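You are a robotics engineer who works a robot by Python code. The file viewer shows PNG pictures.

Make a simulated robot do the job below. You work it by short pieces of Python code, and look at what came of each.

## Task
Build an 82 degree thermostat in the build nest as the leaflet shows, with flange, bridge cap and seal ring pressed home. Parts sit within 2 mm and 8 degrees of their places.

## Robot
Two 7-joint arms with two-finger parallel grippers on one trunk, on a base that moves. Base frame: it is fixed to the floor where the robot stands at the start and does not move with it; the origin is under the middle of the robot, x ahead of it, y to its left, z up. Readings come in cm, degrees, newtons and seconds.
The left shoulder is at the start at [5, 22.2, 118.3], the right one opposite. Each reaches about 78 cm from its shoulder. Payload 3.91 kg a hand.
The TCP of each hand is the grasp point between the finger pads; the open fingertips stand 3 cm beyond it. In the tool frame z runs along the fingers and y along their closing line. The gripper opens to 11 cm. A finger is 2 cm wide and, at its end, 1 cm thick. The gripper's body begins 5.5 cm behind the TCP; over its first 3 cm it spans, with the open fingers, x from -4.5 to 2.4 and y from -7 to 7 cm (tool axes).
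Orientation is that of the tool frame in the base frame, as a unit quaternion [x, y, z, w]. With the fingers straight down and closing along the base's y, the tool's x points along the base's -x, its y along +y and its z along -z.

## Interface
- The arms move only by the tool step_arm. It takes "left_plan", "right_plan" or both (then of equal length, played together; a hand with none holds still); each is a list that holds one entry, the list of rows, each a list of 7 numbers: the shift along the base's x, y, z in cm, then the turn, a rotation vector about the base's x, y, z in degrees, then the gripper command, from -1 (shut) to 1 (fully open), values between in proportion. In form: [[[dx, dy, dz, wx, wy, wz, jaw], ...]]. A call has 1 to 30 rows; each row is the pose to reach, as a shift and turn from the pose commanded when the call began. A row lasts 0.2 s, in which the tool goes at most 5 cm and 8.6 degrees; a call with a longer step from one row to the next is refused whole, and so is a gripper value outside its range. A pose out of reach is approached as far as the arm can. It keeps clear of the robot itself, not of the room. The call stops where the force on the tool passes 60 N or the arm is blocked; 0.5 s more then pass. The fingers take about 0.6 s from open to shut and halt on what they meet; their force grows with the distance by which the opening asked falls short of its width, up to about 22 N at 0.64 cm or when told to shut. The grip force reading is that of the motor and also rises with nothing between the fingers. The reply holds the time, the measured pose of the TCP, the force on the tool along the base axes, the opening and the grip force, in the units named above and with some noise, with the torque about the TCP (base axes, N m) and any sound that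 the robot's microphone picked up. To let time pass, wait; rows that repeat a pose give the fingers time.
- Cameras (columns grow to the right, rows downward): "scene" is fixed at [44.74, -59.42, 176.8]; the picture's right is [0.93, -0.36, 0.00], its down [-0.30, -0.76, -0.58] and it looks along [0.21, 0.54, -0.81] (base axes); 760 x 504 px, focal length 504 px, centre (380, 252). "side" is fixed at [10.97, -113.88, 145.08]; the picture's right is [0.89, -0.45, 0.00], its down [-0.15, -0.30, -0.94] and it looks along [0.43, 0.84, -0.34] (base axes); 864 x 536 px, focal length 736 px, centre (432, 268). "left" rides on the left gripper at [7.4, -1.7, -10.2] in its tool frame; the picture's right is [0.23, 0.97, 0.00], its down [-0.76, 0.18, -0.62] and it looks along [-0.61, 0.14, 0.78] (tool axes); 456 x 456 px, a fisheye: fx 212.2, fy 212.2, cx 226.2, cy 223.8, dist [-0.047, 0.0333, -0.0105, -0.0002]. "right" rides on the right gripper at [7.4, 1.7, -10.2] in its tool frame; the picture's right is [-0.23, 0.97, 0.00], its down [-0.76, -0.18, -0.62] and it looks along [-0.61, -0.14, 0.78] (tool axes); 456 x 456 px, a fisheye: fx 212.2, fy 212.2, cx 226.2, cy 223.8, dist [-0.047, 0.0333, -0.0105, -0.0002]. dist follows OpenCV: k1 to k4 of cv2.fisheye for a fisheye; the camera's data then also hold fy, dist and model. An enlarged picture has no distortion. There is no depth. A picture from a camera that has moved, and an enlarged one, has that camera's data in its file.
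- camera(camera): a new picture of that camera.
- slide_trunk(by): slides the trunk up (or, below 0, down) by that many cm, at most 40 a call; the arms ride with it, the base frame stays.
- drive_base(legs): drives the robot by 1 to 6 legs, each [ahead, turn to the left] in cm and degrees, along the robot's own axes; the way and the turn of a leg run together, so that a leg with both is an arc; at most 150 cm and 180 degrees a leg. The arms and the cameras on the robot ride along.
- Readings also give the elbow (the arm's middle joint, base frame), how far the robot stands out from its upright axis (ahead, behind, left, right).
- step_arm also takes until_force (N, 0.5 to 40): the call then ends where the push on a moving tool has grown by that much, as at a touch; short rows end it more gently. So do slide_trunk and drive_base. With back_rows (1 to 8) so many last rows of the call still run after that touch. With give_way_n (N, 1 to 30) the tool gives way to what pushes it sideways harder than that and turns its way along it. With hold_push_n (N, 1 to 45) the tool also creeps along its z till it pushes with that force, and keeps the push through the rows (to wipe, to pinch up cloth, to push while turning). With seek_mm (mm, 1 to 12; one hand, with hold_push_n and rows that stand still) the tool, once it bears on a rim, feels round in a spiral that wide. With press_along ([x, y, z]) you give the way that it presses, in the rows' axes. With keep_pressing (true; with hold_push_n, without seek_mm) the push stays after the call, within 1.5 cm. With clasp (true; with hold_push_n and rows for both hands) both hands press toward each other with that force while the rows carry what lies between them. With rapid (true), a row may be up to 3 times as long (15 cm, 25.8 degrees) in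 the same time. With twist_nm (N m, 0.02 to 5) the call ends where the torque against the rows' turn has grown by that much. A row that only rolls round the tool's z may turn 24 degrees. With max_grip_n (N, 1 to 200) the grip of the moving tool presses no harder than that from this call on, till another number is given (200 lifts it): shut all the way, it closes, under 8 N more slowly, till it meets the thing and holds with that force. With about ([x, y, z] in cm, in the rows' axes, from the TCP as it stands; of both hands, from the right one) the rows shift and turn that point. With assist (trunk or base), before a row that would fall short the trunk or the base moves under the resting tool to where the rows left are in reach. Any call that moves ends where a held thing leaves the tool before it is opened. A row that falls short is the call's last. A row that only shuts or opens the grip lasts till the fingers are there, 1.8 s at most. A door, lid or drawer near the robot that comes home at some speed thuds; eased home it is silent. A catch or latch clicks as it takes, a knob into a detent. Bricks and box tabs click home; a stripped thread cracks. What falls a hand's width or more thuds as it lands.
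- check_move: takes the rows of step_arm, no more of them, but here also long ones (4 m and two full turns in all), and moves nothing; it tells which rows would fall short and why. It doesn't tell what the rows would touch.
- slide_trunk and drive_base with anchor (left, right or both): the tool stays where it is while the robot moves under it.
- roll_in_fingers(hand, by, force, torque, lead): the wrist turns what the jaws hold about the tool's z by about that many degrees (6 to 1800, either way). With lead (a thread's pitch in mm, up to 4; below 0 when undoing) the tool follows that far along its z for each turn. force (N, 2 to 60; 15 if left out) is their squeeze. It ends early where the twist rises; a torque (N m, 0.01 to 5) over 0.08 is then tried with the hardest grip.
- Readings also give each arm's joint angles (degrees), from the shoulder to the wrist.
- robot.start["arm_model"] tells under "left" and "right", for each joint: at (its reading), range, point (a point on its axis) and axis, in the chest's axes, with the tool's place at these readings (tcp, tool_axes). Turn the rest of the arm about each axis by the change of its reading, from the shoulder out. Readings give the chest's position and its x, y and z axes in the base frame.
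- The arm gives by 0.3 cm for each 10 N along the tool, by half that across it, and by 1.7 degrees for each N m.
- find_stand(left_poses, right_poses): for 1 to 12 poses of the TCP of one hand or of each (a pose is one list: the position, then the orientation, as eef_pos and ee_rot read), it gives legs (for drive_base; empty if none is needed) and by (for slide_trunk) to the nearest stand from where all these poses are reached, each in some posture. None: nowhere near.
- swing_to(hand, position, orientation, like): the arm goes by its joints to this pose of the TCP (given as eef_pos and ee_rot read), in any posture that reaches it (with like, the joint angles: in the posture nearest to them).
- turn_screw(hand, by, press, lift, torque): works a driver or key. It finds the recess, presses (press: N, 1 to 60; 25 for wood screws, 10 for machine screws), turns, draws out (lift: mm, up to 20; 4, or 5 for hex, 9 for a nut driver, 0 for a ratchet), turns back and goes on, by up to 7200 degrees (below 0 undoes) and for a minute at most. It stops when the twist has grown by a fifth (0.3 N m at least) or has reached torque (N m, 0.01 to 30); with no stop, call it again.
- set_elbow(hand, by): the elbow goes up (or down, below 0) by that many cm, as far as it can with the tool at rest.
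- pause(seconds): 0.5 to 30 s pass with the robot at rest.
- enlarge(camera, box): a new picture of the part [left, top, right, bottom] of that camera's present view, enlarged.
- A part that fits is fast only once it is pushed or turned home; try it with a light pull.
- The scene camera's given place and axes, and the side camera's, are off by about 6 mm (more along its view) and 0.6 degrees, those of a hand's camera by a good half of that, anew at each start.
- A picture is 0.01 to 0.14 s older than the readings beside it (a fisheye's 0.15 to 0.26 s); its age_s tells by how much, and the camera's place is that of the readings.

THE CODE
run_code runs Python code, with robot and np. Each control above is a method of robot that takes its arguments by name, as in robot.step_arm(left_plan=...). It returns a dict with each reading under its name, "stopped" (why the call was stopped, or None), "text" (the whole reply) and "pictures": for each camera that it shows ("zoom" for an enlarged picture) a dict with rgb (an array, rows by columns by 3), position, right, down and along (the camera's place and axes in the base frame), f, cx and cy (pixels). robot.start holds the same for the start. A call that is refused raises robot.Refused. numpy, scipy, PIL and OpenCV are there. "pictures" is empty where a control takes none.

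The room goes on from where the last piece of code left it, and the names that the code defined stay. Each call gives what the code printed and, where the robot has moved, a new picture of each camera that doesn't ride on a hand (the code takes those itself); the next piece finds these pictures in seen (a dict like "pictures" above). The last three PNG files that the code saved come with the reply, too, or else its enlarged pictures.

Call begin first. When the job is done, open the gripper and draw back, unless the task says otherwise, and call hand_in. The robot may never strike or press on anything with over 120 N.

Request:
begin()

```text
The code runs in /workdir/runs/start0.
clock: 0.0
left_eef_pos: [36.25, 17.87, 119.72]
left_ee_rot: [-0.002, 1.0, 0.0, 0.0]
left_force: [0.2, -0.3, 0.5]
left_moment: [-0.02, -0.03, -0.02]
left_gripper_width: 11.01
left_grip_force: 0.0
left_joint angles: [113.9, 45.6, -78.5, 108.3, 116.4, -110.7, 69.4]
left_elbow: [25.29, 42.16, 127.63]
right_eef_pos: [31.58, -12.86, 115.8]
right_ee_rot: [-0.001, 1.0, 0.001, 0.0]
right_force: [-0.1, 1.5, -1.0]
right_moment: [0.0, -0.02, 0.0]
right_gripper_width: 10.99
right_grip_force: 0.0
right_joint angles: [95.8, 36.7, -60.6, 120.3, -67.8, 115.2, -90.2]
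right_elbow: [29.88, -38.48, 121.74]
trunk travel left (down, up): [-42.5, 5.7]
robot x, y, heading: [0.0, 0.38, -0.0]
stands out: [40.7, 29.3, 48.6, 45.6]
chest position: [-0.07, 0.01, 118.34]
chest axes: [[1.0, 0.0, 0.0], [0.0, 1.0, 0.0], [0.0, 0.0, 1.0]]
at 0 s; pictures: scene, side
```

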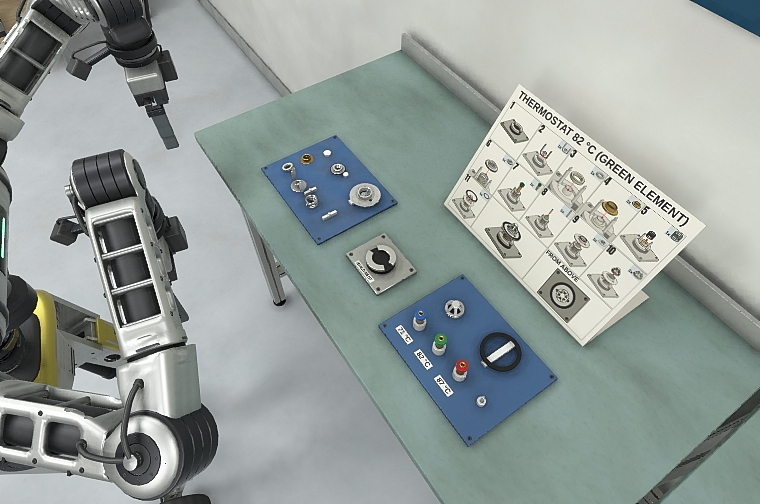

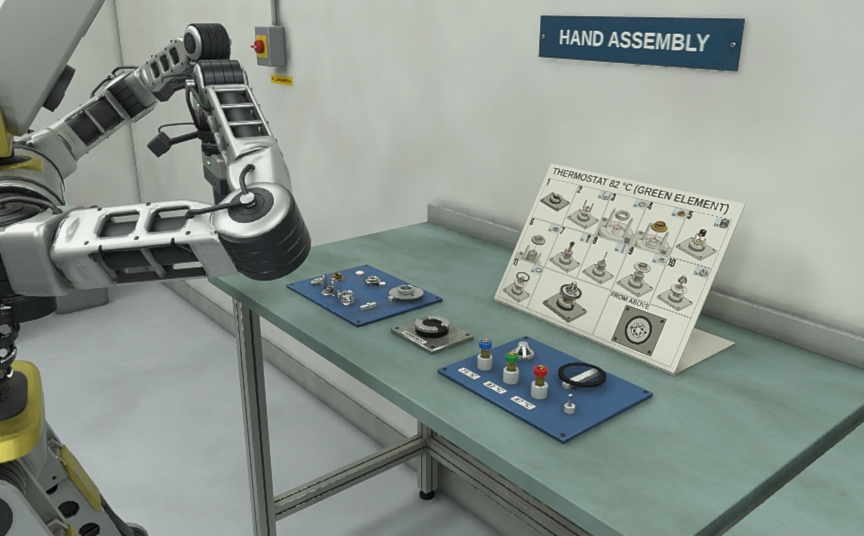

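```python
from PIL import Image
def save(p,name,scale=1):
    im=Image.fromarray(np.asarray(p['rgb']).astype(np.uint8))
    if scale!=1: im=im.resize((int(im.width*scale),int(im.height*scale)),Image.LANCZOS)
    im.save(name)
print(robot.start.keys())
r=robot.enlarge(camera='side',box=[490,155,750,380]); z=r['pictures']['zoom']; print(z['rgb'].shape,{k:v for k,v in z.items() if k!='rgb'}); save(z,'a.png')
r=robot.enlarge(camera='scene',box=[435,80,715,350]); z=r['pictures']['zoom']; save(z,'b.png')
r=robot.enlarge(camera='scene',box=[255,125,405,255]); z=r['pictures']['zoom']; save(z,'c.png')
print(robot.start['arm_model'])
```

```text
dict_keys(['stopped', 'text', 'clock', 'left_eef_pos', 'left_ee_rot', 'left_force', 'left_moment', 'left_gripper_width', 'left_grip_force', 'left_joint angles', 'left_elbow', 'right_eef_pos', 'right_ee_rot', 'right_force', 'right_moment', 'right_gripper_width', 'right_grip_force', 'right_joint angles', 'right_elbow', 'trunk travel left (down, up)', 'robot x, y, heading', 'stands out', 'chest position', 'chest axes', 'pictures', 'arm_model'])
(536, 864, 3) {'position': array([  10.97, -113.88,  145.08]), 'right': array([ 0.8919, -0.4523,  0.    ]), 'down': array([-0.1525, -0.3007, -0.9415]), 'along': array([ 0.4258,  0.8396, -0.3371]), 'f': 1754.1, 'cx': -15.9, 'cy': 269.2, 'age_s': 0.054}
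{'left': {'at': [113.9, 45.56, -78.49, 108.29, 116.38, -110.66, 69.43], 'range': [[-66.0, 170.0], [-23.0, 147.0], [-147.0, 147.0], [2.0, 144.0], [-164.0, 164.0], [-115.0, 115.0], [-172.0, 172.0]], 'point': [[5.0, 15.78, 0.0], [5.0, 22.22, 0.0], [10.72, 28.6, 2.53], [25.17, 42.1, 9.37], [29.77, 34.96, 13.46], [36.23, 17.81, 20.38], [36.23, 17.81, 14.88]], 'axis': [[0.0, -1.0, 0.0], [-0.4051, 0.0, 0.9143], [-0.6402, -0.7139, -0.2837], [0.5273, -0.1398, -0.8381], [-0.3297, 0.8755, -0.3534], [-0.9359, -0.3523, 0.0001], [-0.0001, 0.0007, 1.0]], 'slides': [False, False, False, False, False, False, False], 'tcp': [36.23, 17.8, 1.38], 'tool_axes': [[-1.0, -0.001, -0.0001], [-0.001, 1.0, -0.0007], [0.0001, -0.0007, -1.0]]}, 'right': {'at': [95.77, 36.74, -60.59, 120.27, -67.79, 115.16, -90.2], 'range': [[-66.0, 170.0], [-23.0, 147.0], [-147.0, 147.0], [2.0, 144.0], [-164.0, 164.0], [-115.0, 115.0], [-172.0, 172.0]], 'point': [[5.0, -15.78, 0.0], [5.0, -22.22, 0.0], [12.12, -27.56, 0.72], [29.66, -38.63, 3.48], [31.55, -30.62, 8.1], [31.61, -12.91, 16.45], [31.61, -12.9, 10.95]], 'axis': [[0.0, -1.0, 0.0], [0.1006, 0.0, -0.9949], [0.7973, -0.5982, 0.0806], [-0.3799, -0.3935, 0.8372], [0.0033, 0.9045, 0.4266], [-1.0, 0.0038, -0.0004], [0.0004, 0.0015, -1.0]], 'slides': [False, False, False, False, False, False, False], 'tcp': [31.62, -12.88, -2.55], 'tool_axes': [[-1.0, 0.0003, -0.0004], [0.0003, 1.0, 0.0015], [0.0004, 0.0015, -1.0]]}}
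at 0 s; pictures: a.png, b.png, c.png
```

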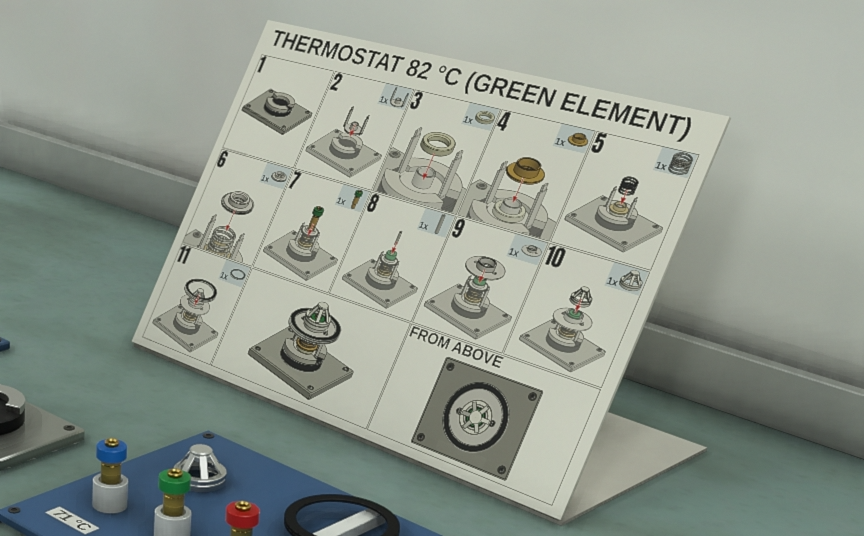

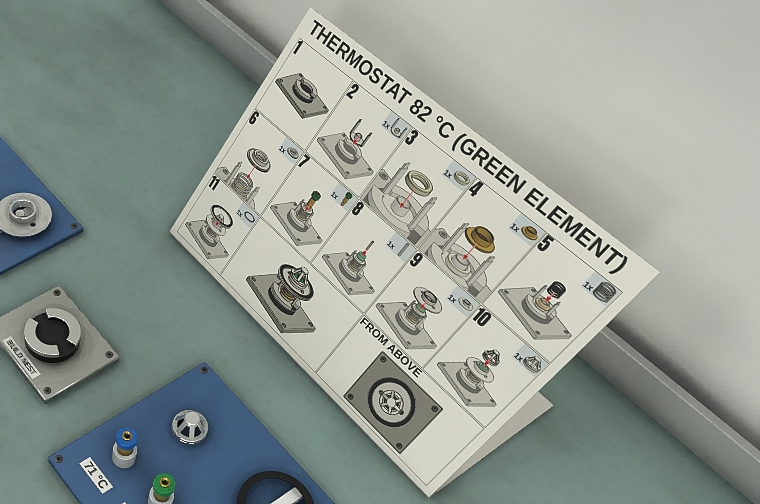

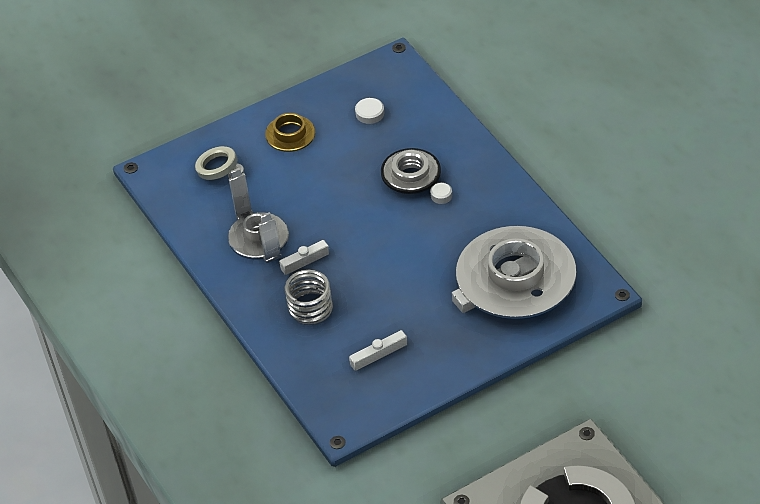

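```python
def zoom(cam,box,name,scale=1):
    r=robot.enlarge(camera=cam,box=box); z=r['pictures']['zoom']; save(z,name,scale); return z
zoom('side',[530,170,650,250],'a.png',1.4)
zoom('side',[620,190,740,270],'b.png',1.4)
zoom('side',[500,215,620,300],'c.png',1.4)
```

```text
at 0 s; pictures: a.png, b.png, c.png
```

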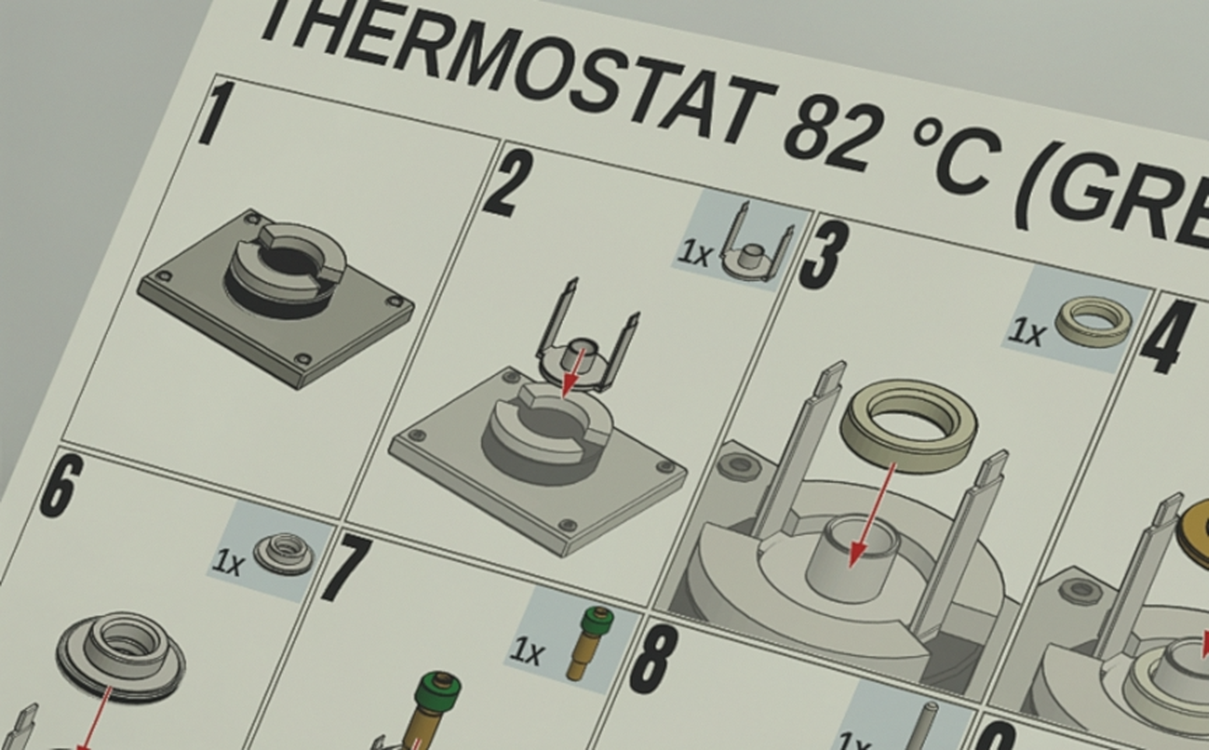

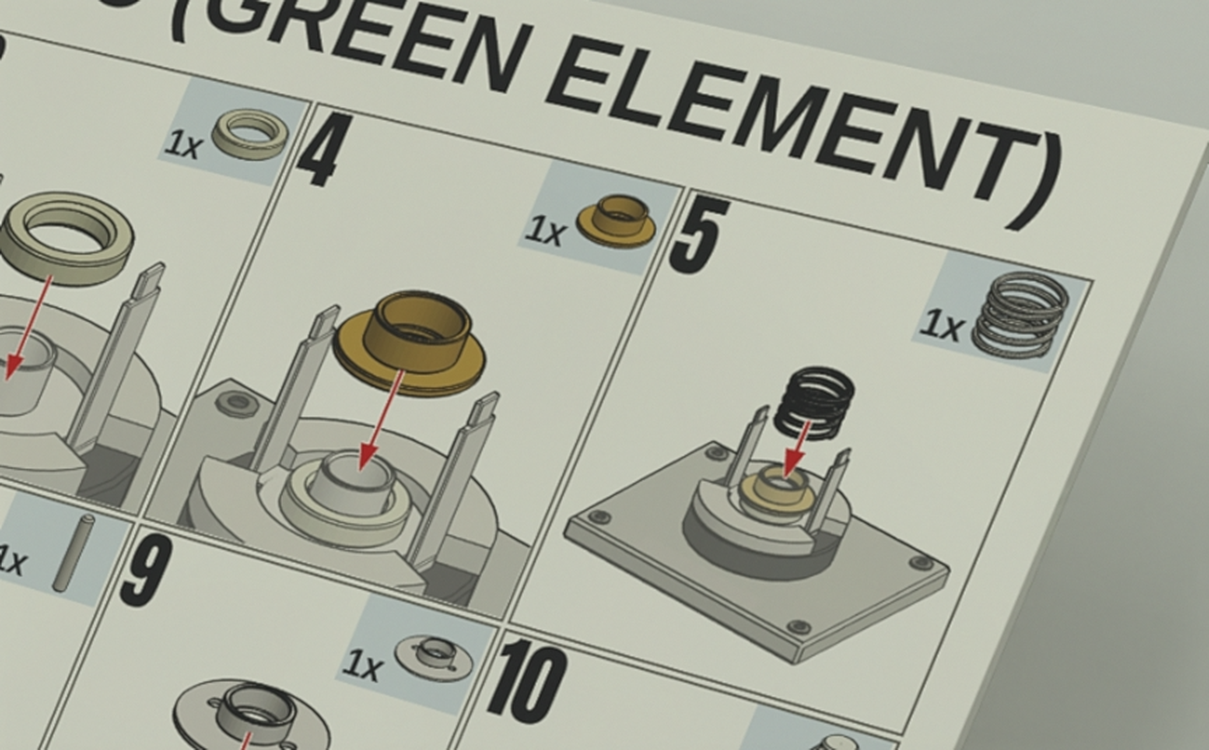

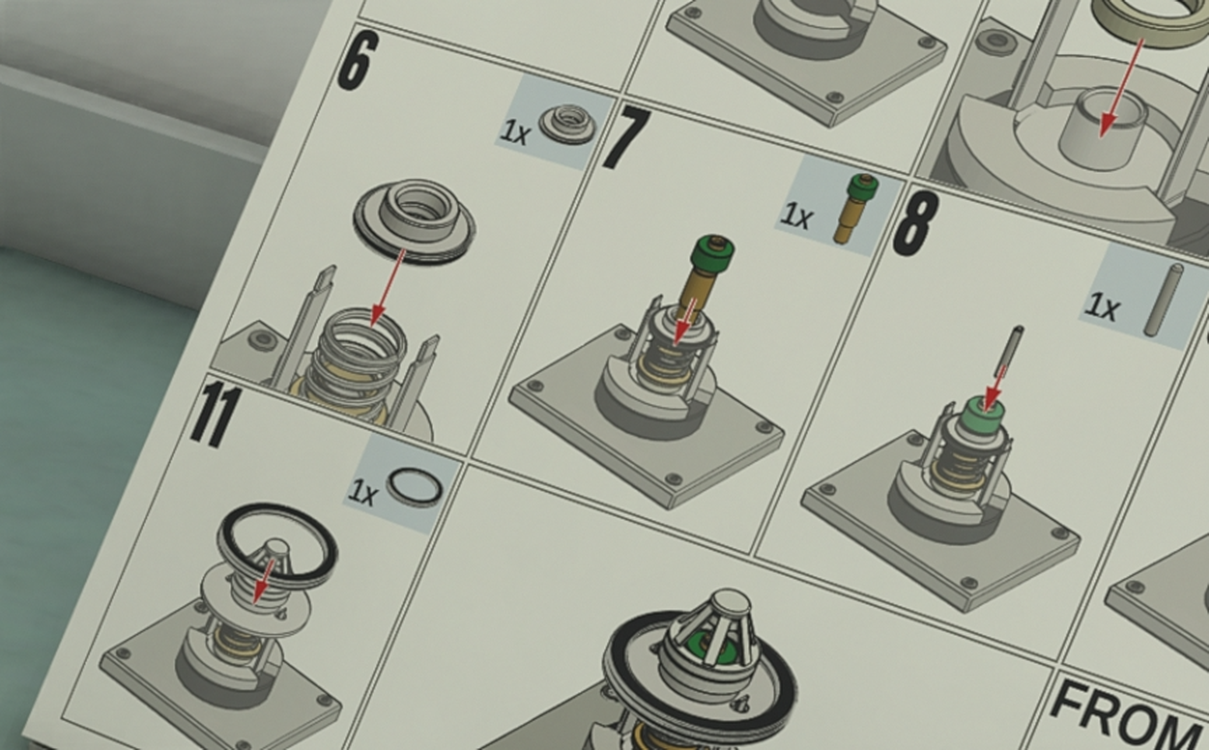

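```python
zoom('side',[600,240,720,320],'a.png',1.4)
zoom('side',[535,275,675,362],'b.png',1.4)
zoom('scene',[375,270,565,450],'c.png',1.4)
```

```text
at 0 s; pictures: a.png, b.png, c.png
```

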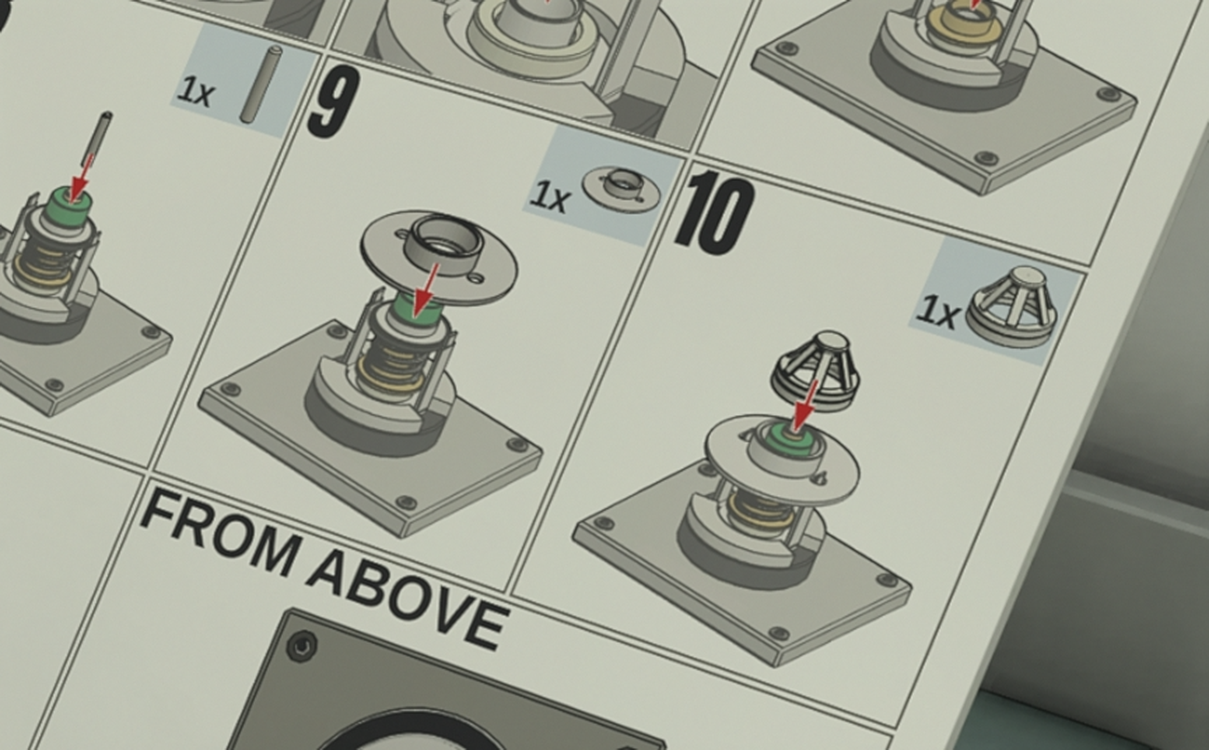

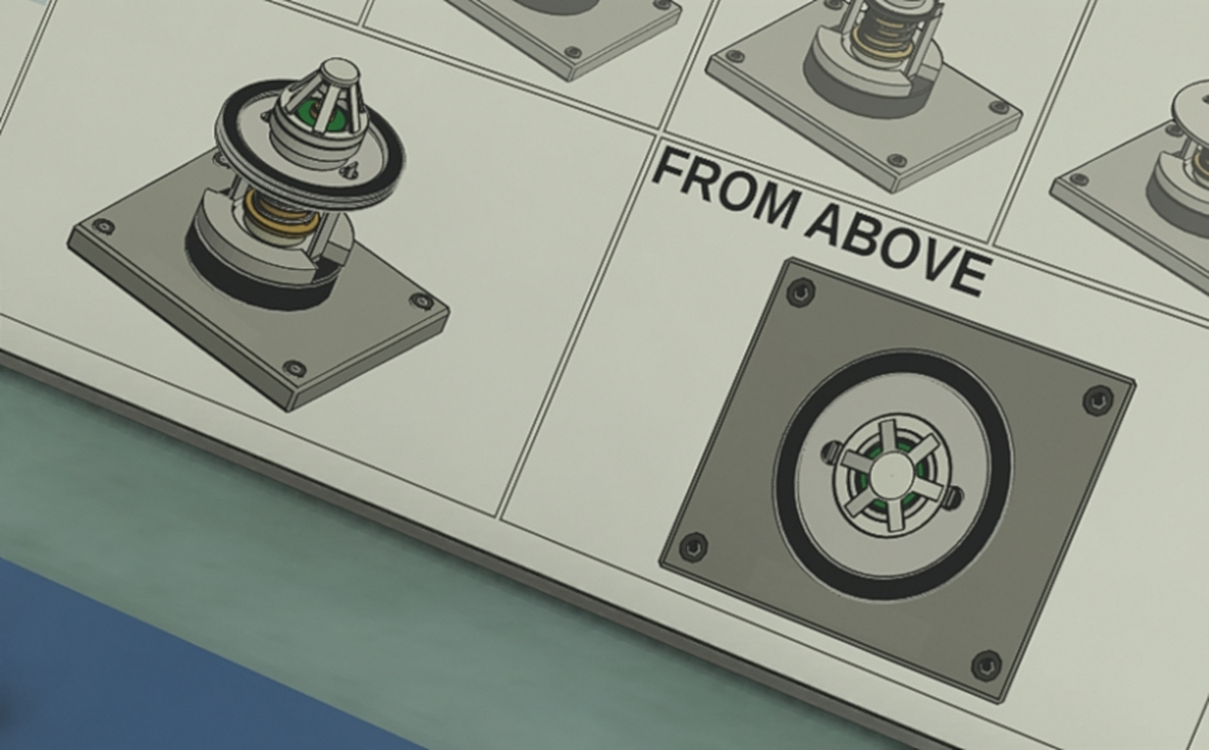

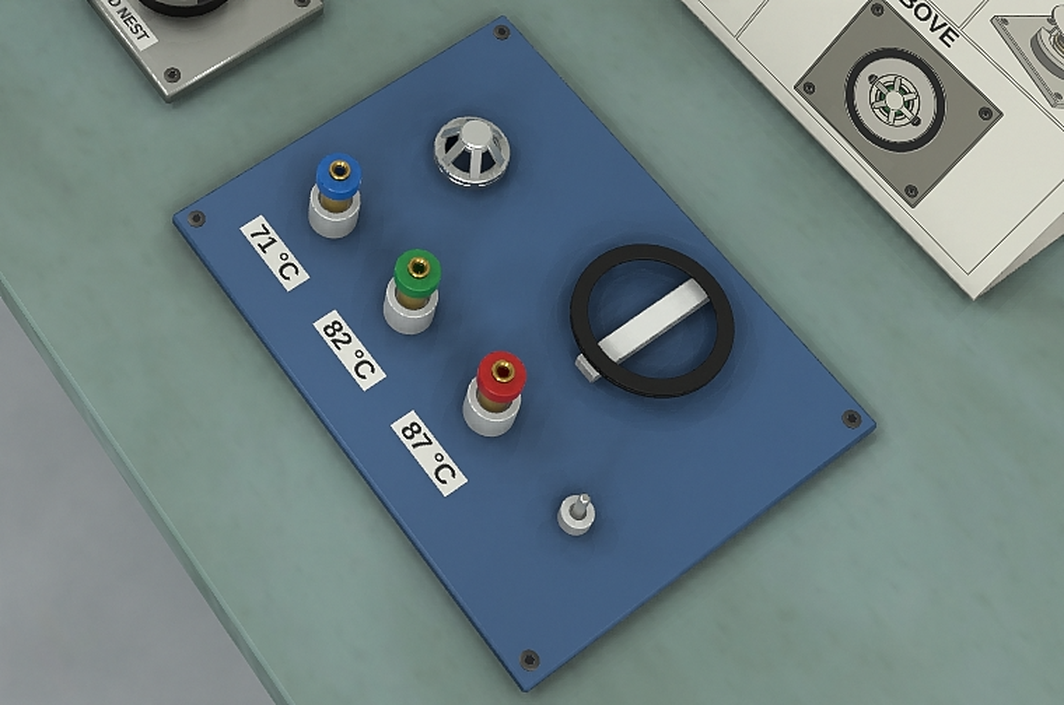

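```python
zs1=zoom('side',[285,245,445,340],'a.png',1.4)
zs2=zoom('side',[440,325,630,430],'b.png',1.4)
zs3=zoom('side',[375,295,495,370],'c.png',1.4)
```

```text
at 0 s; pictures: a.png, b.png, c.png
```

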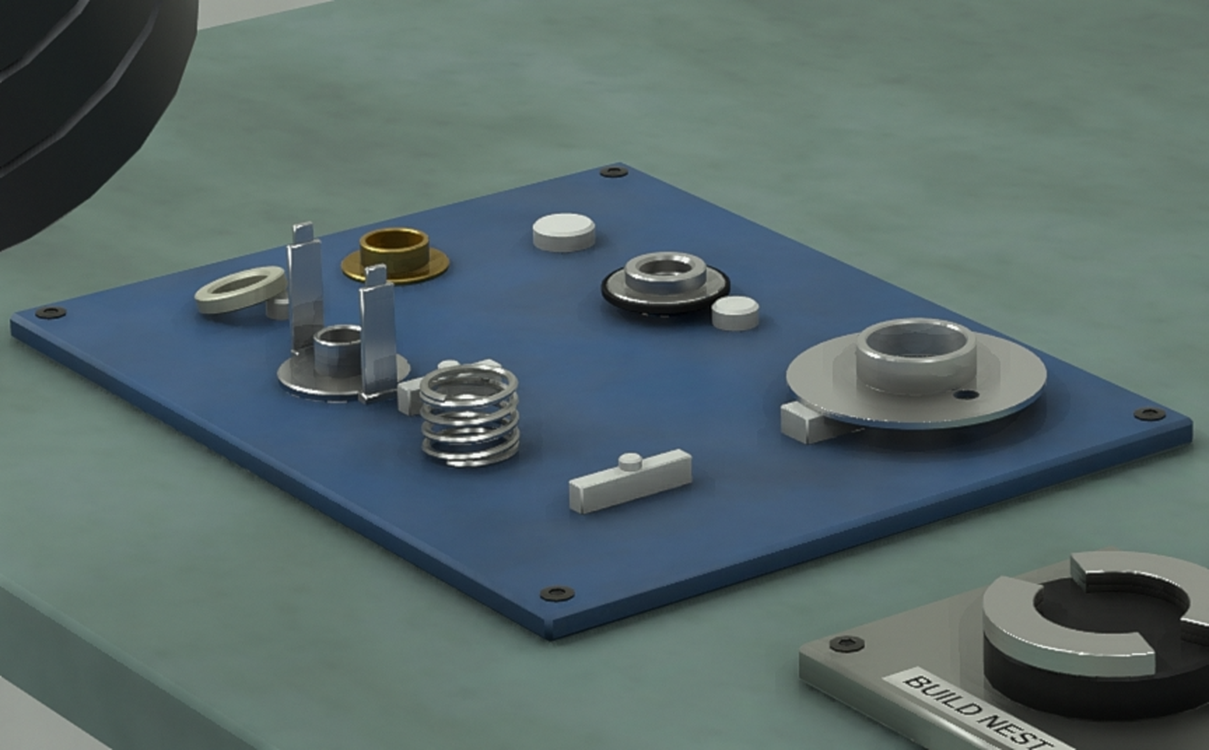

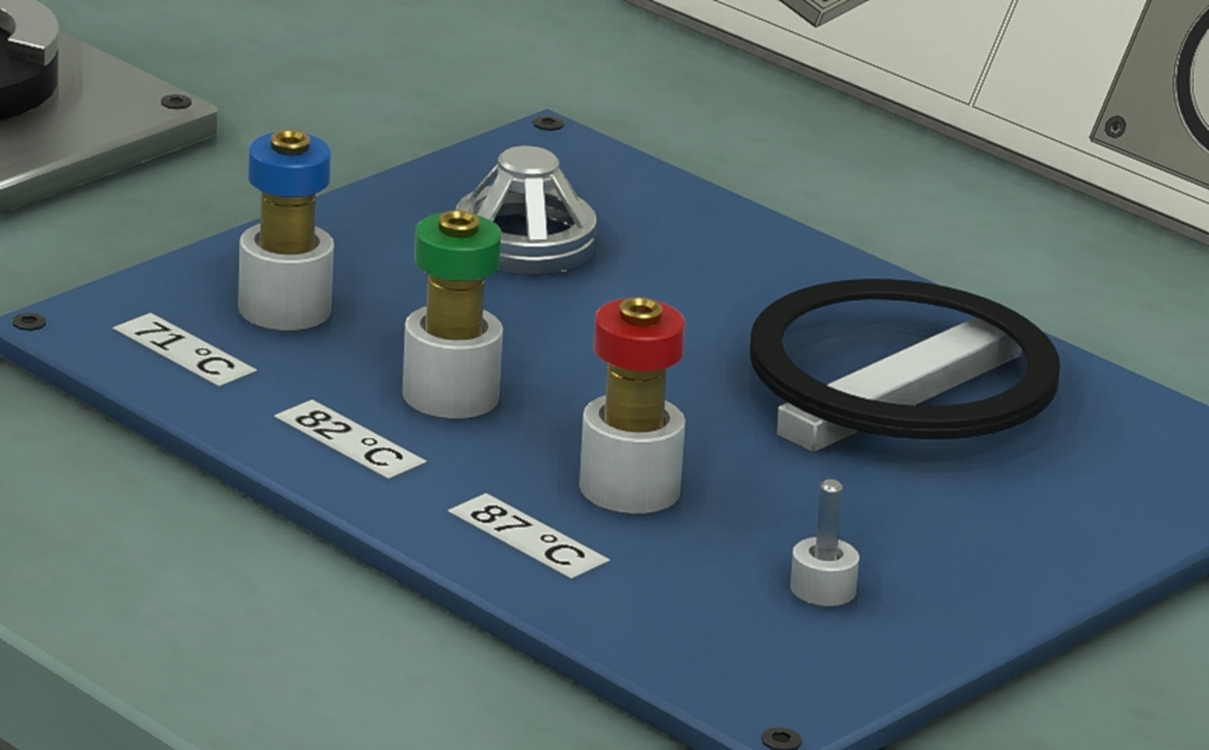

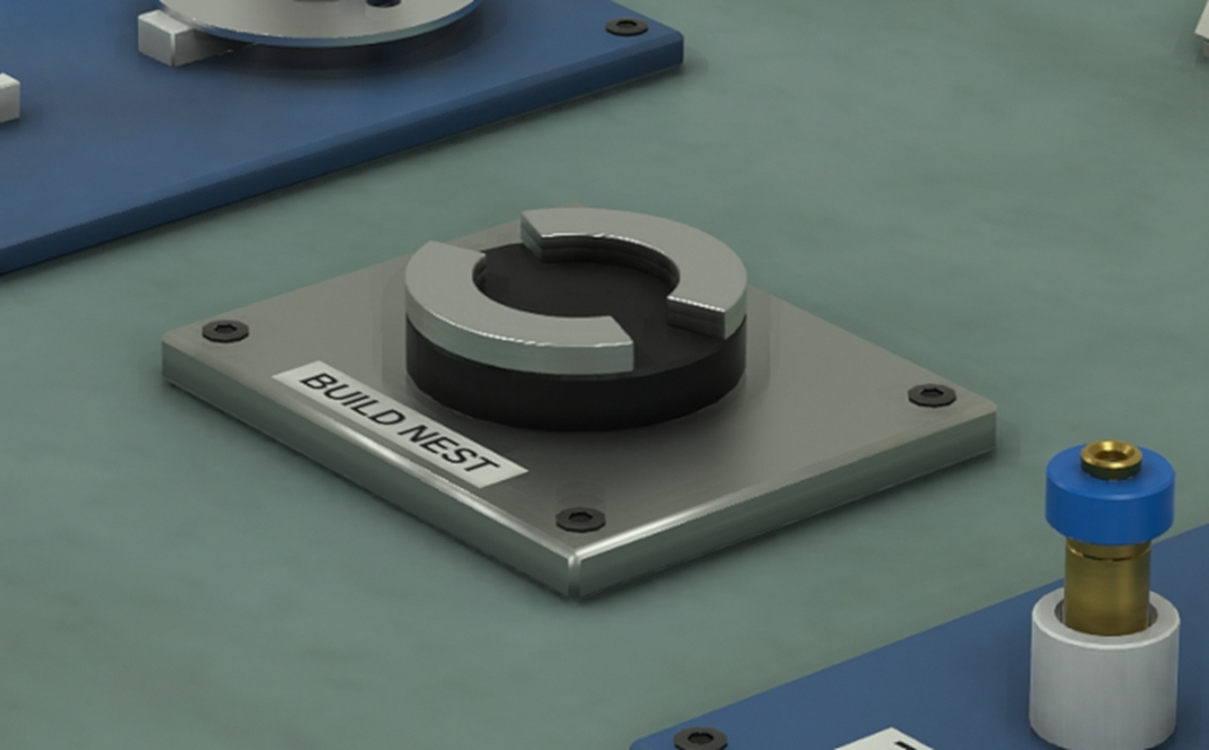

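```python
import cv2
from scipy.spatial.transform import Rotation as Rot
from scipy.optimize import least_squares
np.set_printoptions(precision=3,suppress=True,linewidth=160)
def camR(p):
    M=np.array([p['right'],p['down'],p['along']],float)
    U,S,Vt=np.linalg.svd(M); return U@Vt
def ray(p,u,v):
    if 'dist' in p and p.get('dist') is not None:
        K=np.array([[p['f'],0,p['cx']],[0,p.get('fy',p['f']),p['cy']],[0,0,1]])
        q=cv2.fisheye.undistortPoints(np.array([[[u,v]]],float),K,np.array(p['dist'],float))[0,0]
        d=np.array([q[0],q[1],1])
    else: d=np.array([(u-p['cx'])/p['f'],(v-p['cy'])/p['f'],1])
    d=camR(p).T@d; return np.array(p['position'],float),d/np.linalg.norm(d)
def proj(p,X):
    X=np.atleast_2d(X); c=(X-np.array(p['position']))@camR(p).T
    if 'dist' in p and p.get('dist') is not None:
        r=np.hypot(c[:,0],c[:,1]); th=np.arctan2(r,c[:,2]); k=p['dist']
        td=th*(1+k[0]*th**2+k[1]*th**4+k[2]*th**6+k[3]*th**8)
        return np.c_[p['cx']+p['f']*td*c[:,0]/r,p['cy']+p.get('fy',p['f'])*td*c[:,1]/r]
    return np.c_[p['cx']+p['f']*c[:,0]/c[:,2],p['cy']+p['f']*c[:,1]/c[:,2]]
def onz(p,u,v,z):
    o,d=ray(p,u,v); return o+d*(z-o[2])/d[2]
def tri(obs):
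    A=np.zeros((3,3));b=np.zeros(3);rs=[ray(*o) for o in obs]
    for o,d in rs:
        P=np.eye(3)-np.outer(d,d);A+=P;b+=P@o
    X=np.linalg.solve(A,b)
    return X,[round(float(np.linalg.norm(np.cross(X-o,d))),3) for o,d in rs]
zc1=zoom('scene',[255,125,405,255],'a.png',1.4)
zc2=zoom('scene',[375,270,565,450],'b.png',1.4)
zc3=zoom('scene',[335,225,430,305],'c.png',1.4)
s=1.4
for n,a,b in [('t1 a',(130,167),(50,312)),('t1 b',(399,47),(613,171)),('t1 c',(622,295),(1149,413)),('t1 d',(337,442),(557,593))]:
    print(n,tri([(zc1,*a),(zs1,b[0]/s,b[1]/s)]))
for n,a,b in [('t2 a',(196,218),(29,320)),('t2 b',(501,32),(548,122)),('t2 d',(529,660),(781,737)),('green',(418,266),(459,220)),('pin',(584,497),(831,484))]:
    print(n,tri([(zc2,a[0]/s,a[1]/s),(zs2,b[0]/s,b[1]/s)]))
```

```text
t1 a (array([51.081, 33.391, 87.923]), [0.337, 0.337])
t1 b (array([70.541, 38.339, 87.499]), [0.273, 0.273])
t1 c (array([76.016, 12.432, 87.705]), [0.155, 0.155])
t1 d (array([56.693,  7.747, 88.042]), [0.212, 0.212])
t2 a (array([ 62.196, -17.226,  88.158]), [0.113, 0.113])
t2 b (array([ 81.435, -12.694,  87.847]), [0.075, 0.075])
t2 d (array([ 67.738, -42.417,  88.27 ]), [0.031, 0.031])
green (array([ 69.919, -25.559,  92.982]), [0.081, 0.081])
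pin (array([ 72.559, -37.526,  90.886]), [0.038, 0.038])
at 0 s; pictures: a.png, b.png, c.png
```

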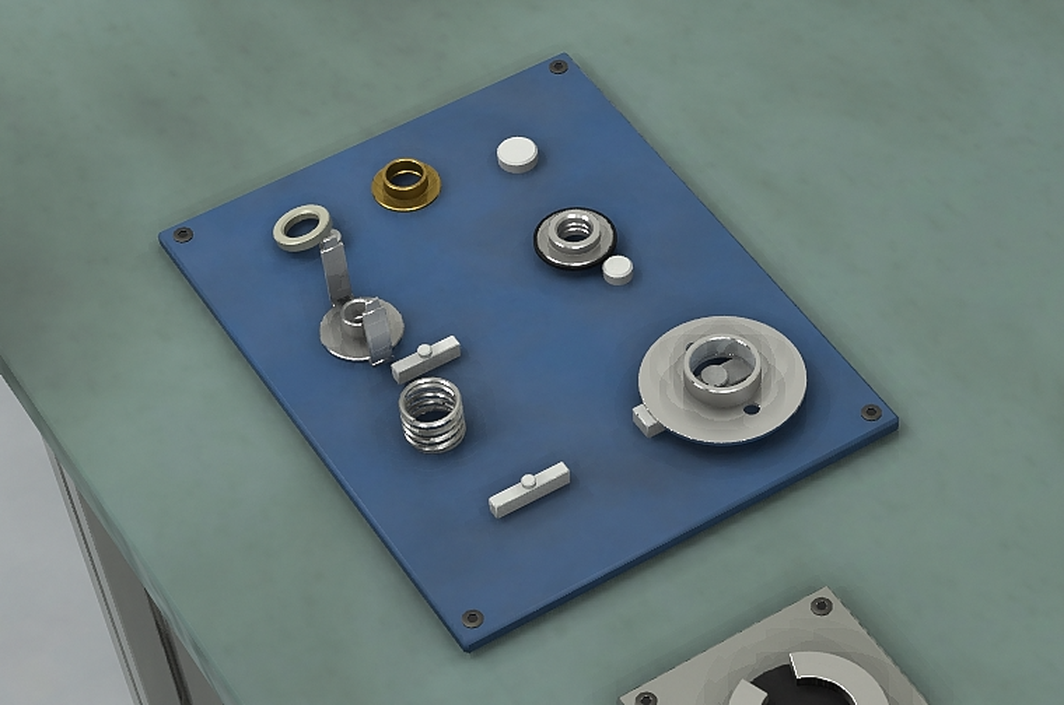

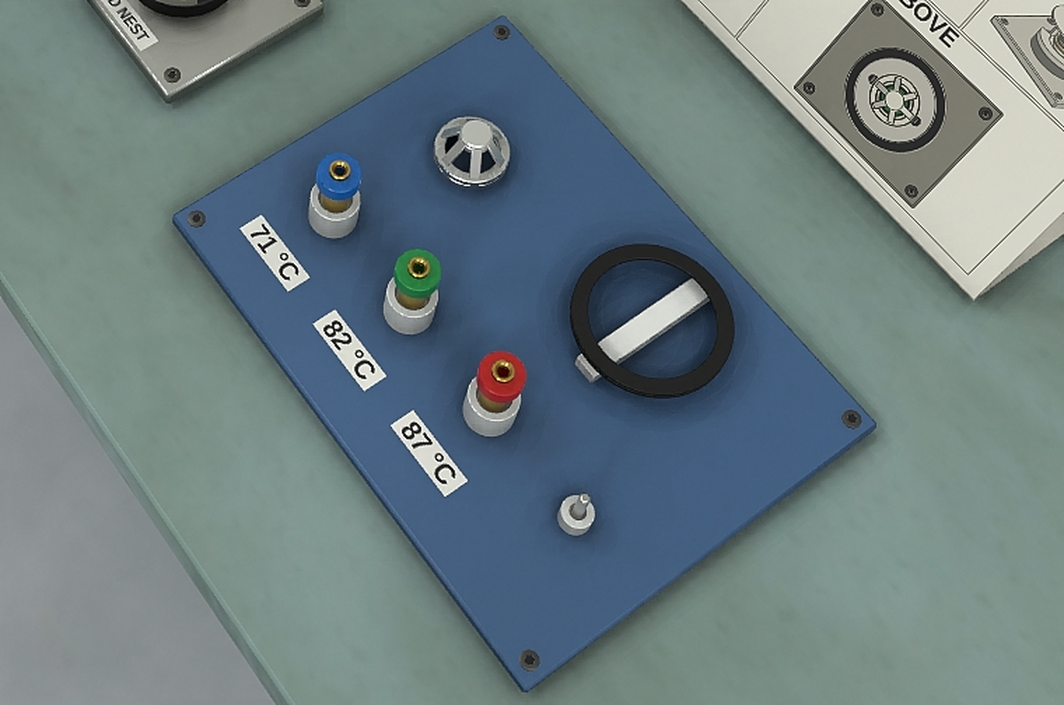

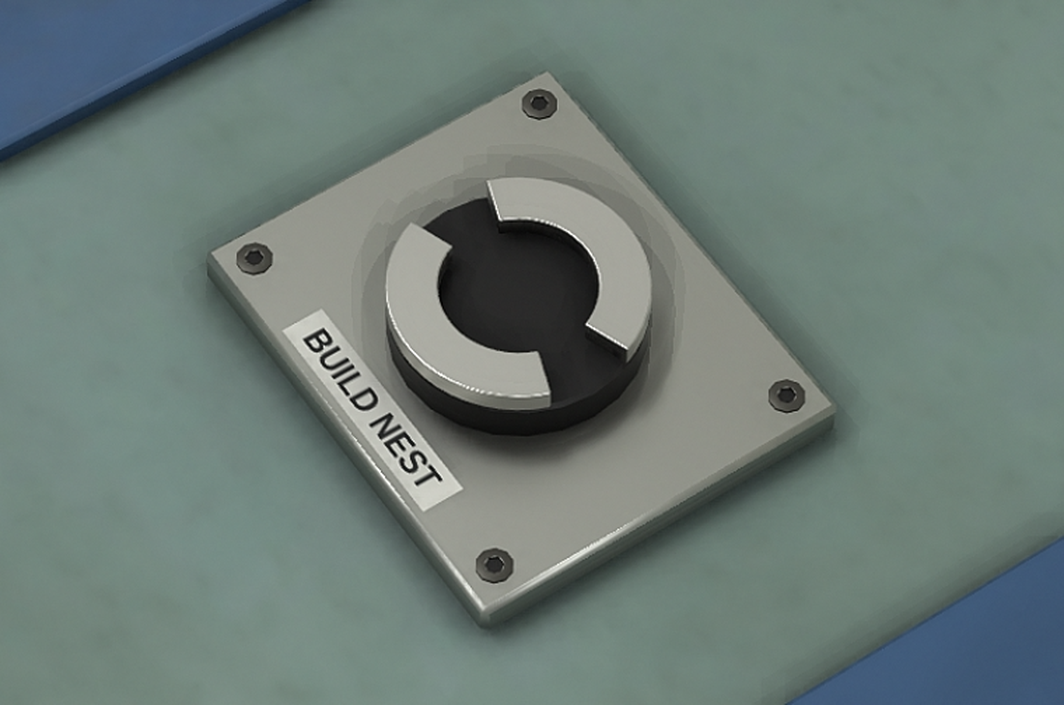

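```python
S0=robot.start['pictures']['scene']; D0=robot.start['pictures']['side']
for uv in [(195,133),(440,503),(404,50)]: print('edge',onz(S0,*uv,87.3))
for n,a,b in [('n a',(254,258),(225,330)),('n c',(786,395),(931,394)),('n d',(494,565),(580,518))]:
    print(n,tri([(zc3,a[0]/s,a[1]/s),(zs3,b[0]/s,b[1]/s)]))
for n,a,b in [('ring',(303,224),(240,286)),('brass',(404,172),(394,238)),('frame',(360,312),(340,335)),('spring',(431,398),(469,381)),('valve',(574,224),(665,265)),('flange',(722,364),(916,341))]:
    print(n,tri([(zc1,a[0]/s,a[1]/s),(zs1,b[0]/s,b[1]/s)]))
for n,a,b in [('cap',(476,134),(528,158)),('seal',(652,318),(905,350))]:
    print(n,tri([(zc2,a[0]/s,a[1]/s),(zs2,b[0]/s,b[1]/s)]))
r=robot.camera(camera='left'); L=r['pictures']['left']; save(L,'a.png',2); print({k:v for k,v in L.items() if k!='rgb'}); print(r['text'])
r=robot.camera(camera='right'); save(r['pictures']['right'],'b.png',2)
```

```text
edge [36.677 53.571 87.3  ]
edge [ 58.943 -49.55   87.3  ]
edge [102.339  68.233  87.3  ]
n a (array([61.835,  1.211, 88.214]), [0.164, 0.164])
n c (array([72.322, -7.091, 88.117]), [0.109, 0.109])
n d (array([64.084, -9.079, 88.273]), [0.122, 0.122])
ring (array([56.232, 31.503, 88.453]), [0.282, 0.282])
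brass (array([61.41 , 32.883, 88.611]), [0.299, 0.299])
frame (array([56.986, 24.755, 89.116]), [0.208, 0.208])
spring (array([58.335, 18.196, 89.82 ]), [0.225, 0.225])
valve (array([67.541, 26.821, 88.725]), [0.261, 0.261])
flange (array([70.465, 15.692, 89.686]), [0.183, 0.183])
cap (array([ 76.438, -19.044,  90.498]), [0.055, 0.055])
seal (array([ 80.248, -30.537,  89.229]), [0.036, 0.036])
{'position': array([ 28.8 ,  15.94, 129.81]), 'right': array([-0.228,  0.974, -0.002]), 'down': array([0.761, 0.179, 0.624]), 'along': array([ 0.608,  0.141, -0.782]), 'f': 212.2, 'cx': 226.2, 'cy': 223.8, 'fy': 212.2, 'dist': array([-0.047,  0.033, -0.011, -0.   ]), 'model': 'fisheye', 'age_s': 0.235}
taken
at 0 s; pictures: a.png, b.png
```

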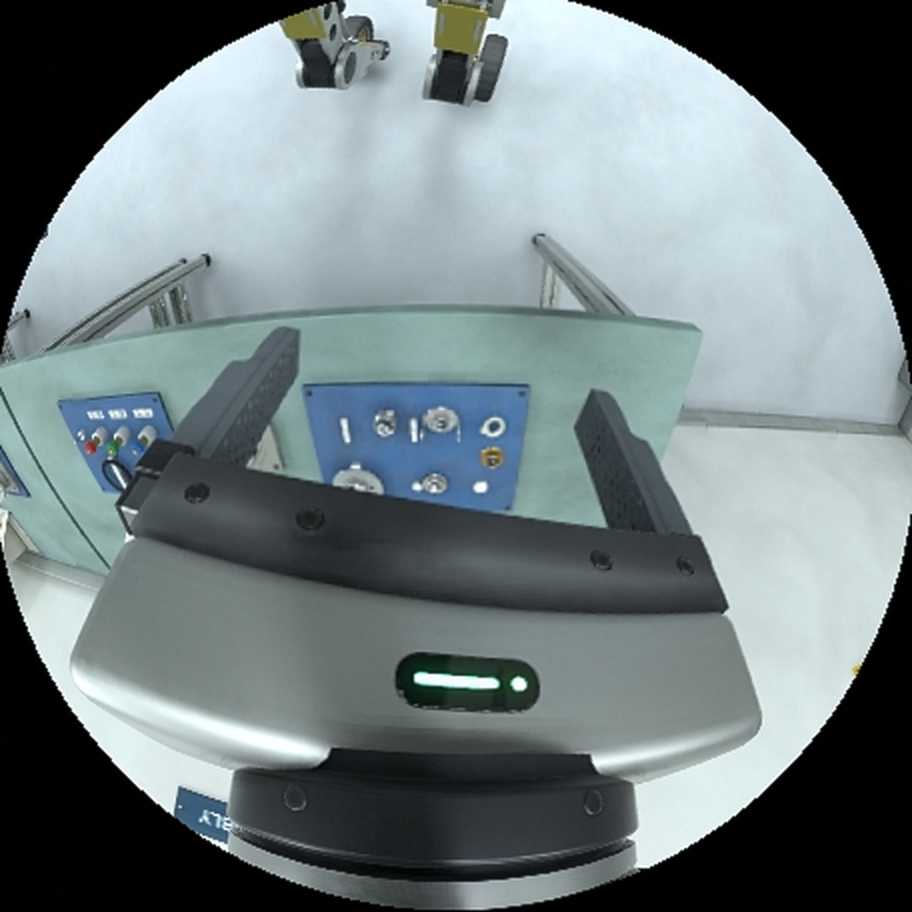

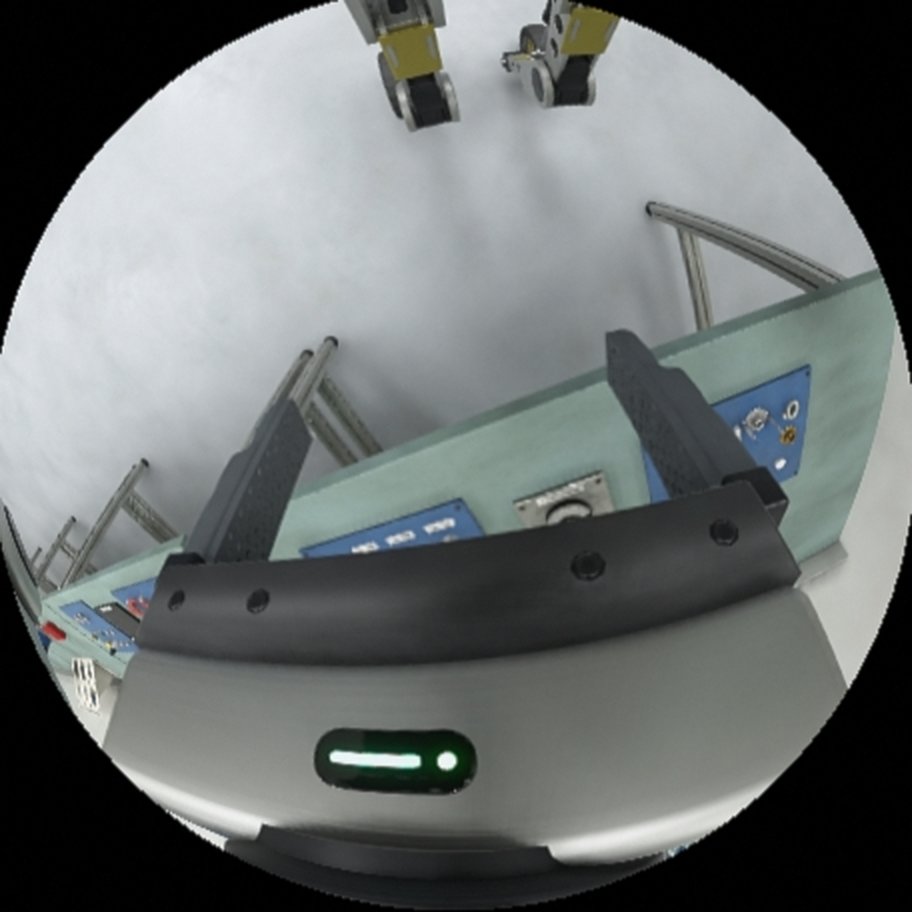

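```python
rs=[robot.pause(seconds=0.5) for i in range(8)]
print(rs[0]['text'])
print(np.array([r['left_eef_pos'] for r in rs])); print(np.array([r['left_ee_rot'] for r in rs]))
TH=12.3
def Rdown(yaw): return Rot.from_euler('z',yaw,degrees=True)*Rot.from_quat([0,1,0,0])
def pose(p,R): return list(map(float,p))+list(map(float,R.as_quat()))
Lp=[pose(p,Rdown(TH+y)) for p in [(67,-4,93),(56,31.5,91),(70.5,15.7,92)] for y in (0,-90)]
Rp=[pose(p,Rdown(TH+y)) for p in [(67,-4,97),(72.5,-37.5,93),(80,-30.5,92)] for y in (0,90)]
print(robot.find_stand(left_poses=Lp,right_poses=Rp))
Lc=robot.camera(camera='left')['pictures']['left'];Rc=robot.camera(camera='right')['pictures']['right']
print(tri([(Lc,450/2,100/2),(Rc,567/2,103/2)]),tri([(Lc,322/2,85/2),(Rc,430/2,123/2)]))
```

```text
clock: 0.5
left_eef_pos: [36.25, 17.87, 119.73]
left_ee_rot: [-0.002, 1.0, 0.0, 0.0]
left_force: [0.4, 0.8, 1.9]
left_mean force: [-0.1, 0.07, -0.09]
left_moment: [0.01, -0.03, 0.01]
left_gripper_width: 11.01
left_grip_force: 0.0
left_joint angles: [113.9, 45.6, -78.5, 108.3, 116.4, -110.6, 69.4]
left_elbow: [25.29, 42.16, 127.63]
right_eef_pos: [31.57, -12.86, 115.8]
right_ee_rot: [-0.001, 1.0, 0.001, 0.0]
right_force: [0.3, 0.3, 0.3]
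right_mean force: [-0.24, 0.13, 0.22]
right_moment: [0.0, 0.04, 0.01]
right_gripper_width: 10.99
right_grip_force: 0.0
right_joint angles: [95.8, 36.7, -60.6, 120.3, -67.8, 115.2, -90.2]
right_elbow: [29.88, -38.48, 121.74]
trunk travel left (down, up): [-42.5, 5.7]
robot x, y, heading: [0.0, 0.38, -0.0]
stands out: [40.7, 29.3, 48.6, 45.6]
chest position: [-0.07, 0.01, 118.34]
chest axes: [[1.0, 0.0, 0.0], [0.0, 1.0, 0.0], [0.0, 0.0, 1.0]]
[[ 36.25  17.87 119.73]
 [ 36.25  17.87 119.72]
 [ 36.25  17.87 119.72]
 [ 36.25  17.87 119.72]
 [ 36.25  17.87 119.72]
 [ 36.25  17.87 119.72]
 [ 36.25  17.87 119.72]
 [ 36.25  17.87 119.72]]
[[-0.002  1.     0.     0.   ]
 [-0.002  1.     0.     0.   ]
 [-0.002  1.     0.     0.   ]
 [-0.002  1.     0.     0.   ]
 [-0.002  1.     0.     0.   ]
 [-0.002  1.     0.     0.   ]
 [-0.002  1.     0.     0.   ]
 [-0.002  1.     0.     0.   ]]
{'stopped': None, 'text': 'legs: [[30.0, 0.0]]\nby: 0.0', 'legs': [[30.0, 0.0]], 'by': 0.0, 'pictures': {}}
(array([15.128, 12.236, 44.819]), [0.249, 0.249]) (array([ 14.955, -12.902,  43.753]), [0.277, 0.277])
at 4 s; pictures: scene, side
```

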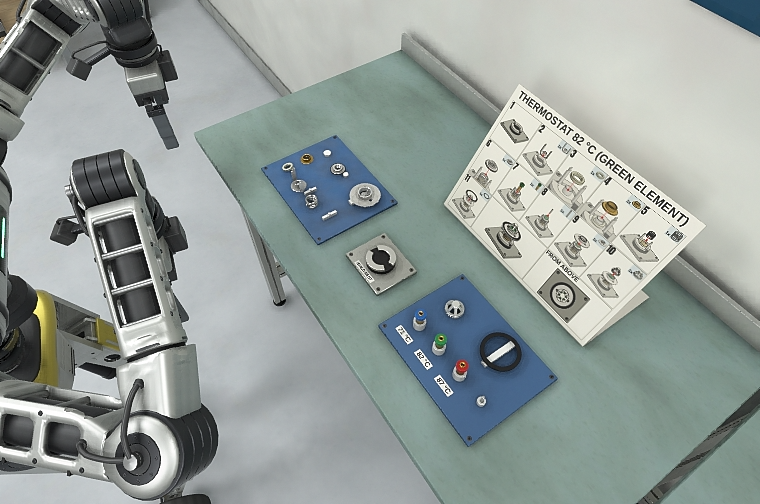

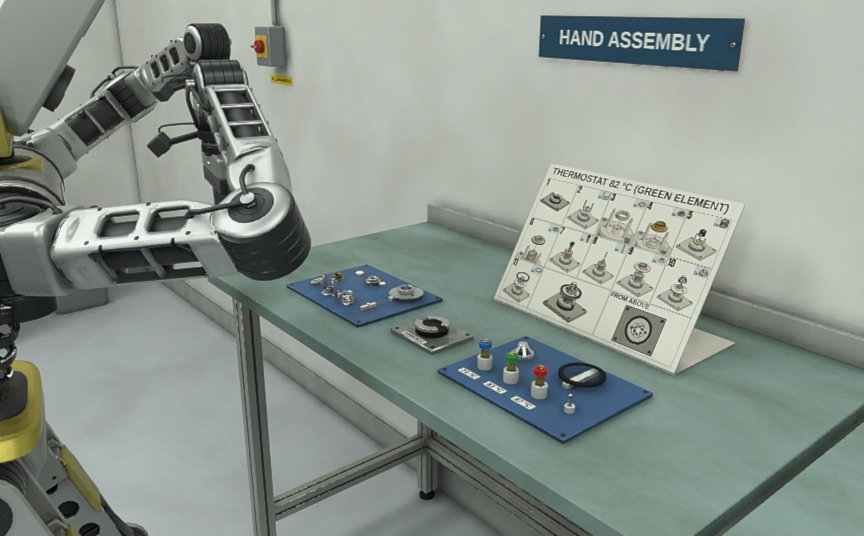

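```python
tx,ty=24.5,-13.3
a=np.degrees(np.arctan2(ty,tx)); d=np.hypot(tx,ty)
r=robot.drive_base(legs=[[0,float(a)],[float(d),0],[0,float(TH-a)]])
print(r['text'])
```

```text
clock: 9.5
left_eef_pos: [56.43, 11.64, 119.63]
left_ee_rot: [-0.106, 0.994, -0.001, 0.0]
left_force: [-0.2, -0.4, -0.8]
left_moment: [0.01, -0.04, -0.02]
left_gripper_width: 11.01
left_grip_force: 0.0
left_joint angles: [113.9, 45.6, -78.4, 108.4, 116.4, -110.6, 69.5]
left_elbow: [40.15, 32.71, 127.64]
right_eef_pos: [58.4, -19.3, 115.63]
right_ee_rot: [-0.107, 0.994, 0.0, -0.001]
right_force: [0.5, -0.9, 0.2]
right_moment: [-0.02, -0.01, 0.0]
right_gripper_width: 10.99
right_grip_force: 0.0
right_joint angles: [95.8, 36.7, -60.6, 120.3, -67.8, 115.1, -90.1]
right_elbow: [61.79, -44.82, 121.64]
trunk travel left (down, up): [-42.5, 5.7]
robot x, y, heading: [25.05, -13.54, 12.3]
stands out: [40.7, 29.3, 48.6, 45.6]
chest position: [24.85, -13.52, 118.35]
chest axes: [[0.9771, 0.2127, 0.0], [-0.2127, 0.9771, 0.0003], [0.0001, -0.0003, 1.0]]
at 9 s; pictures: scene, side
```

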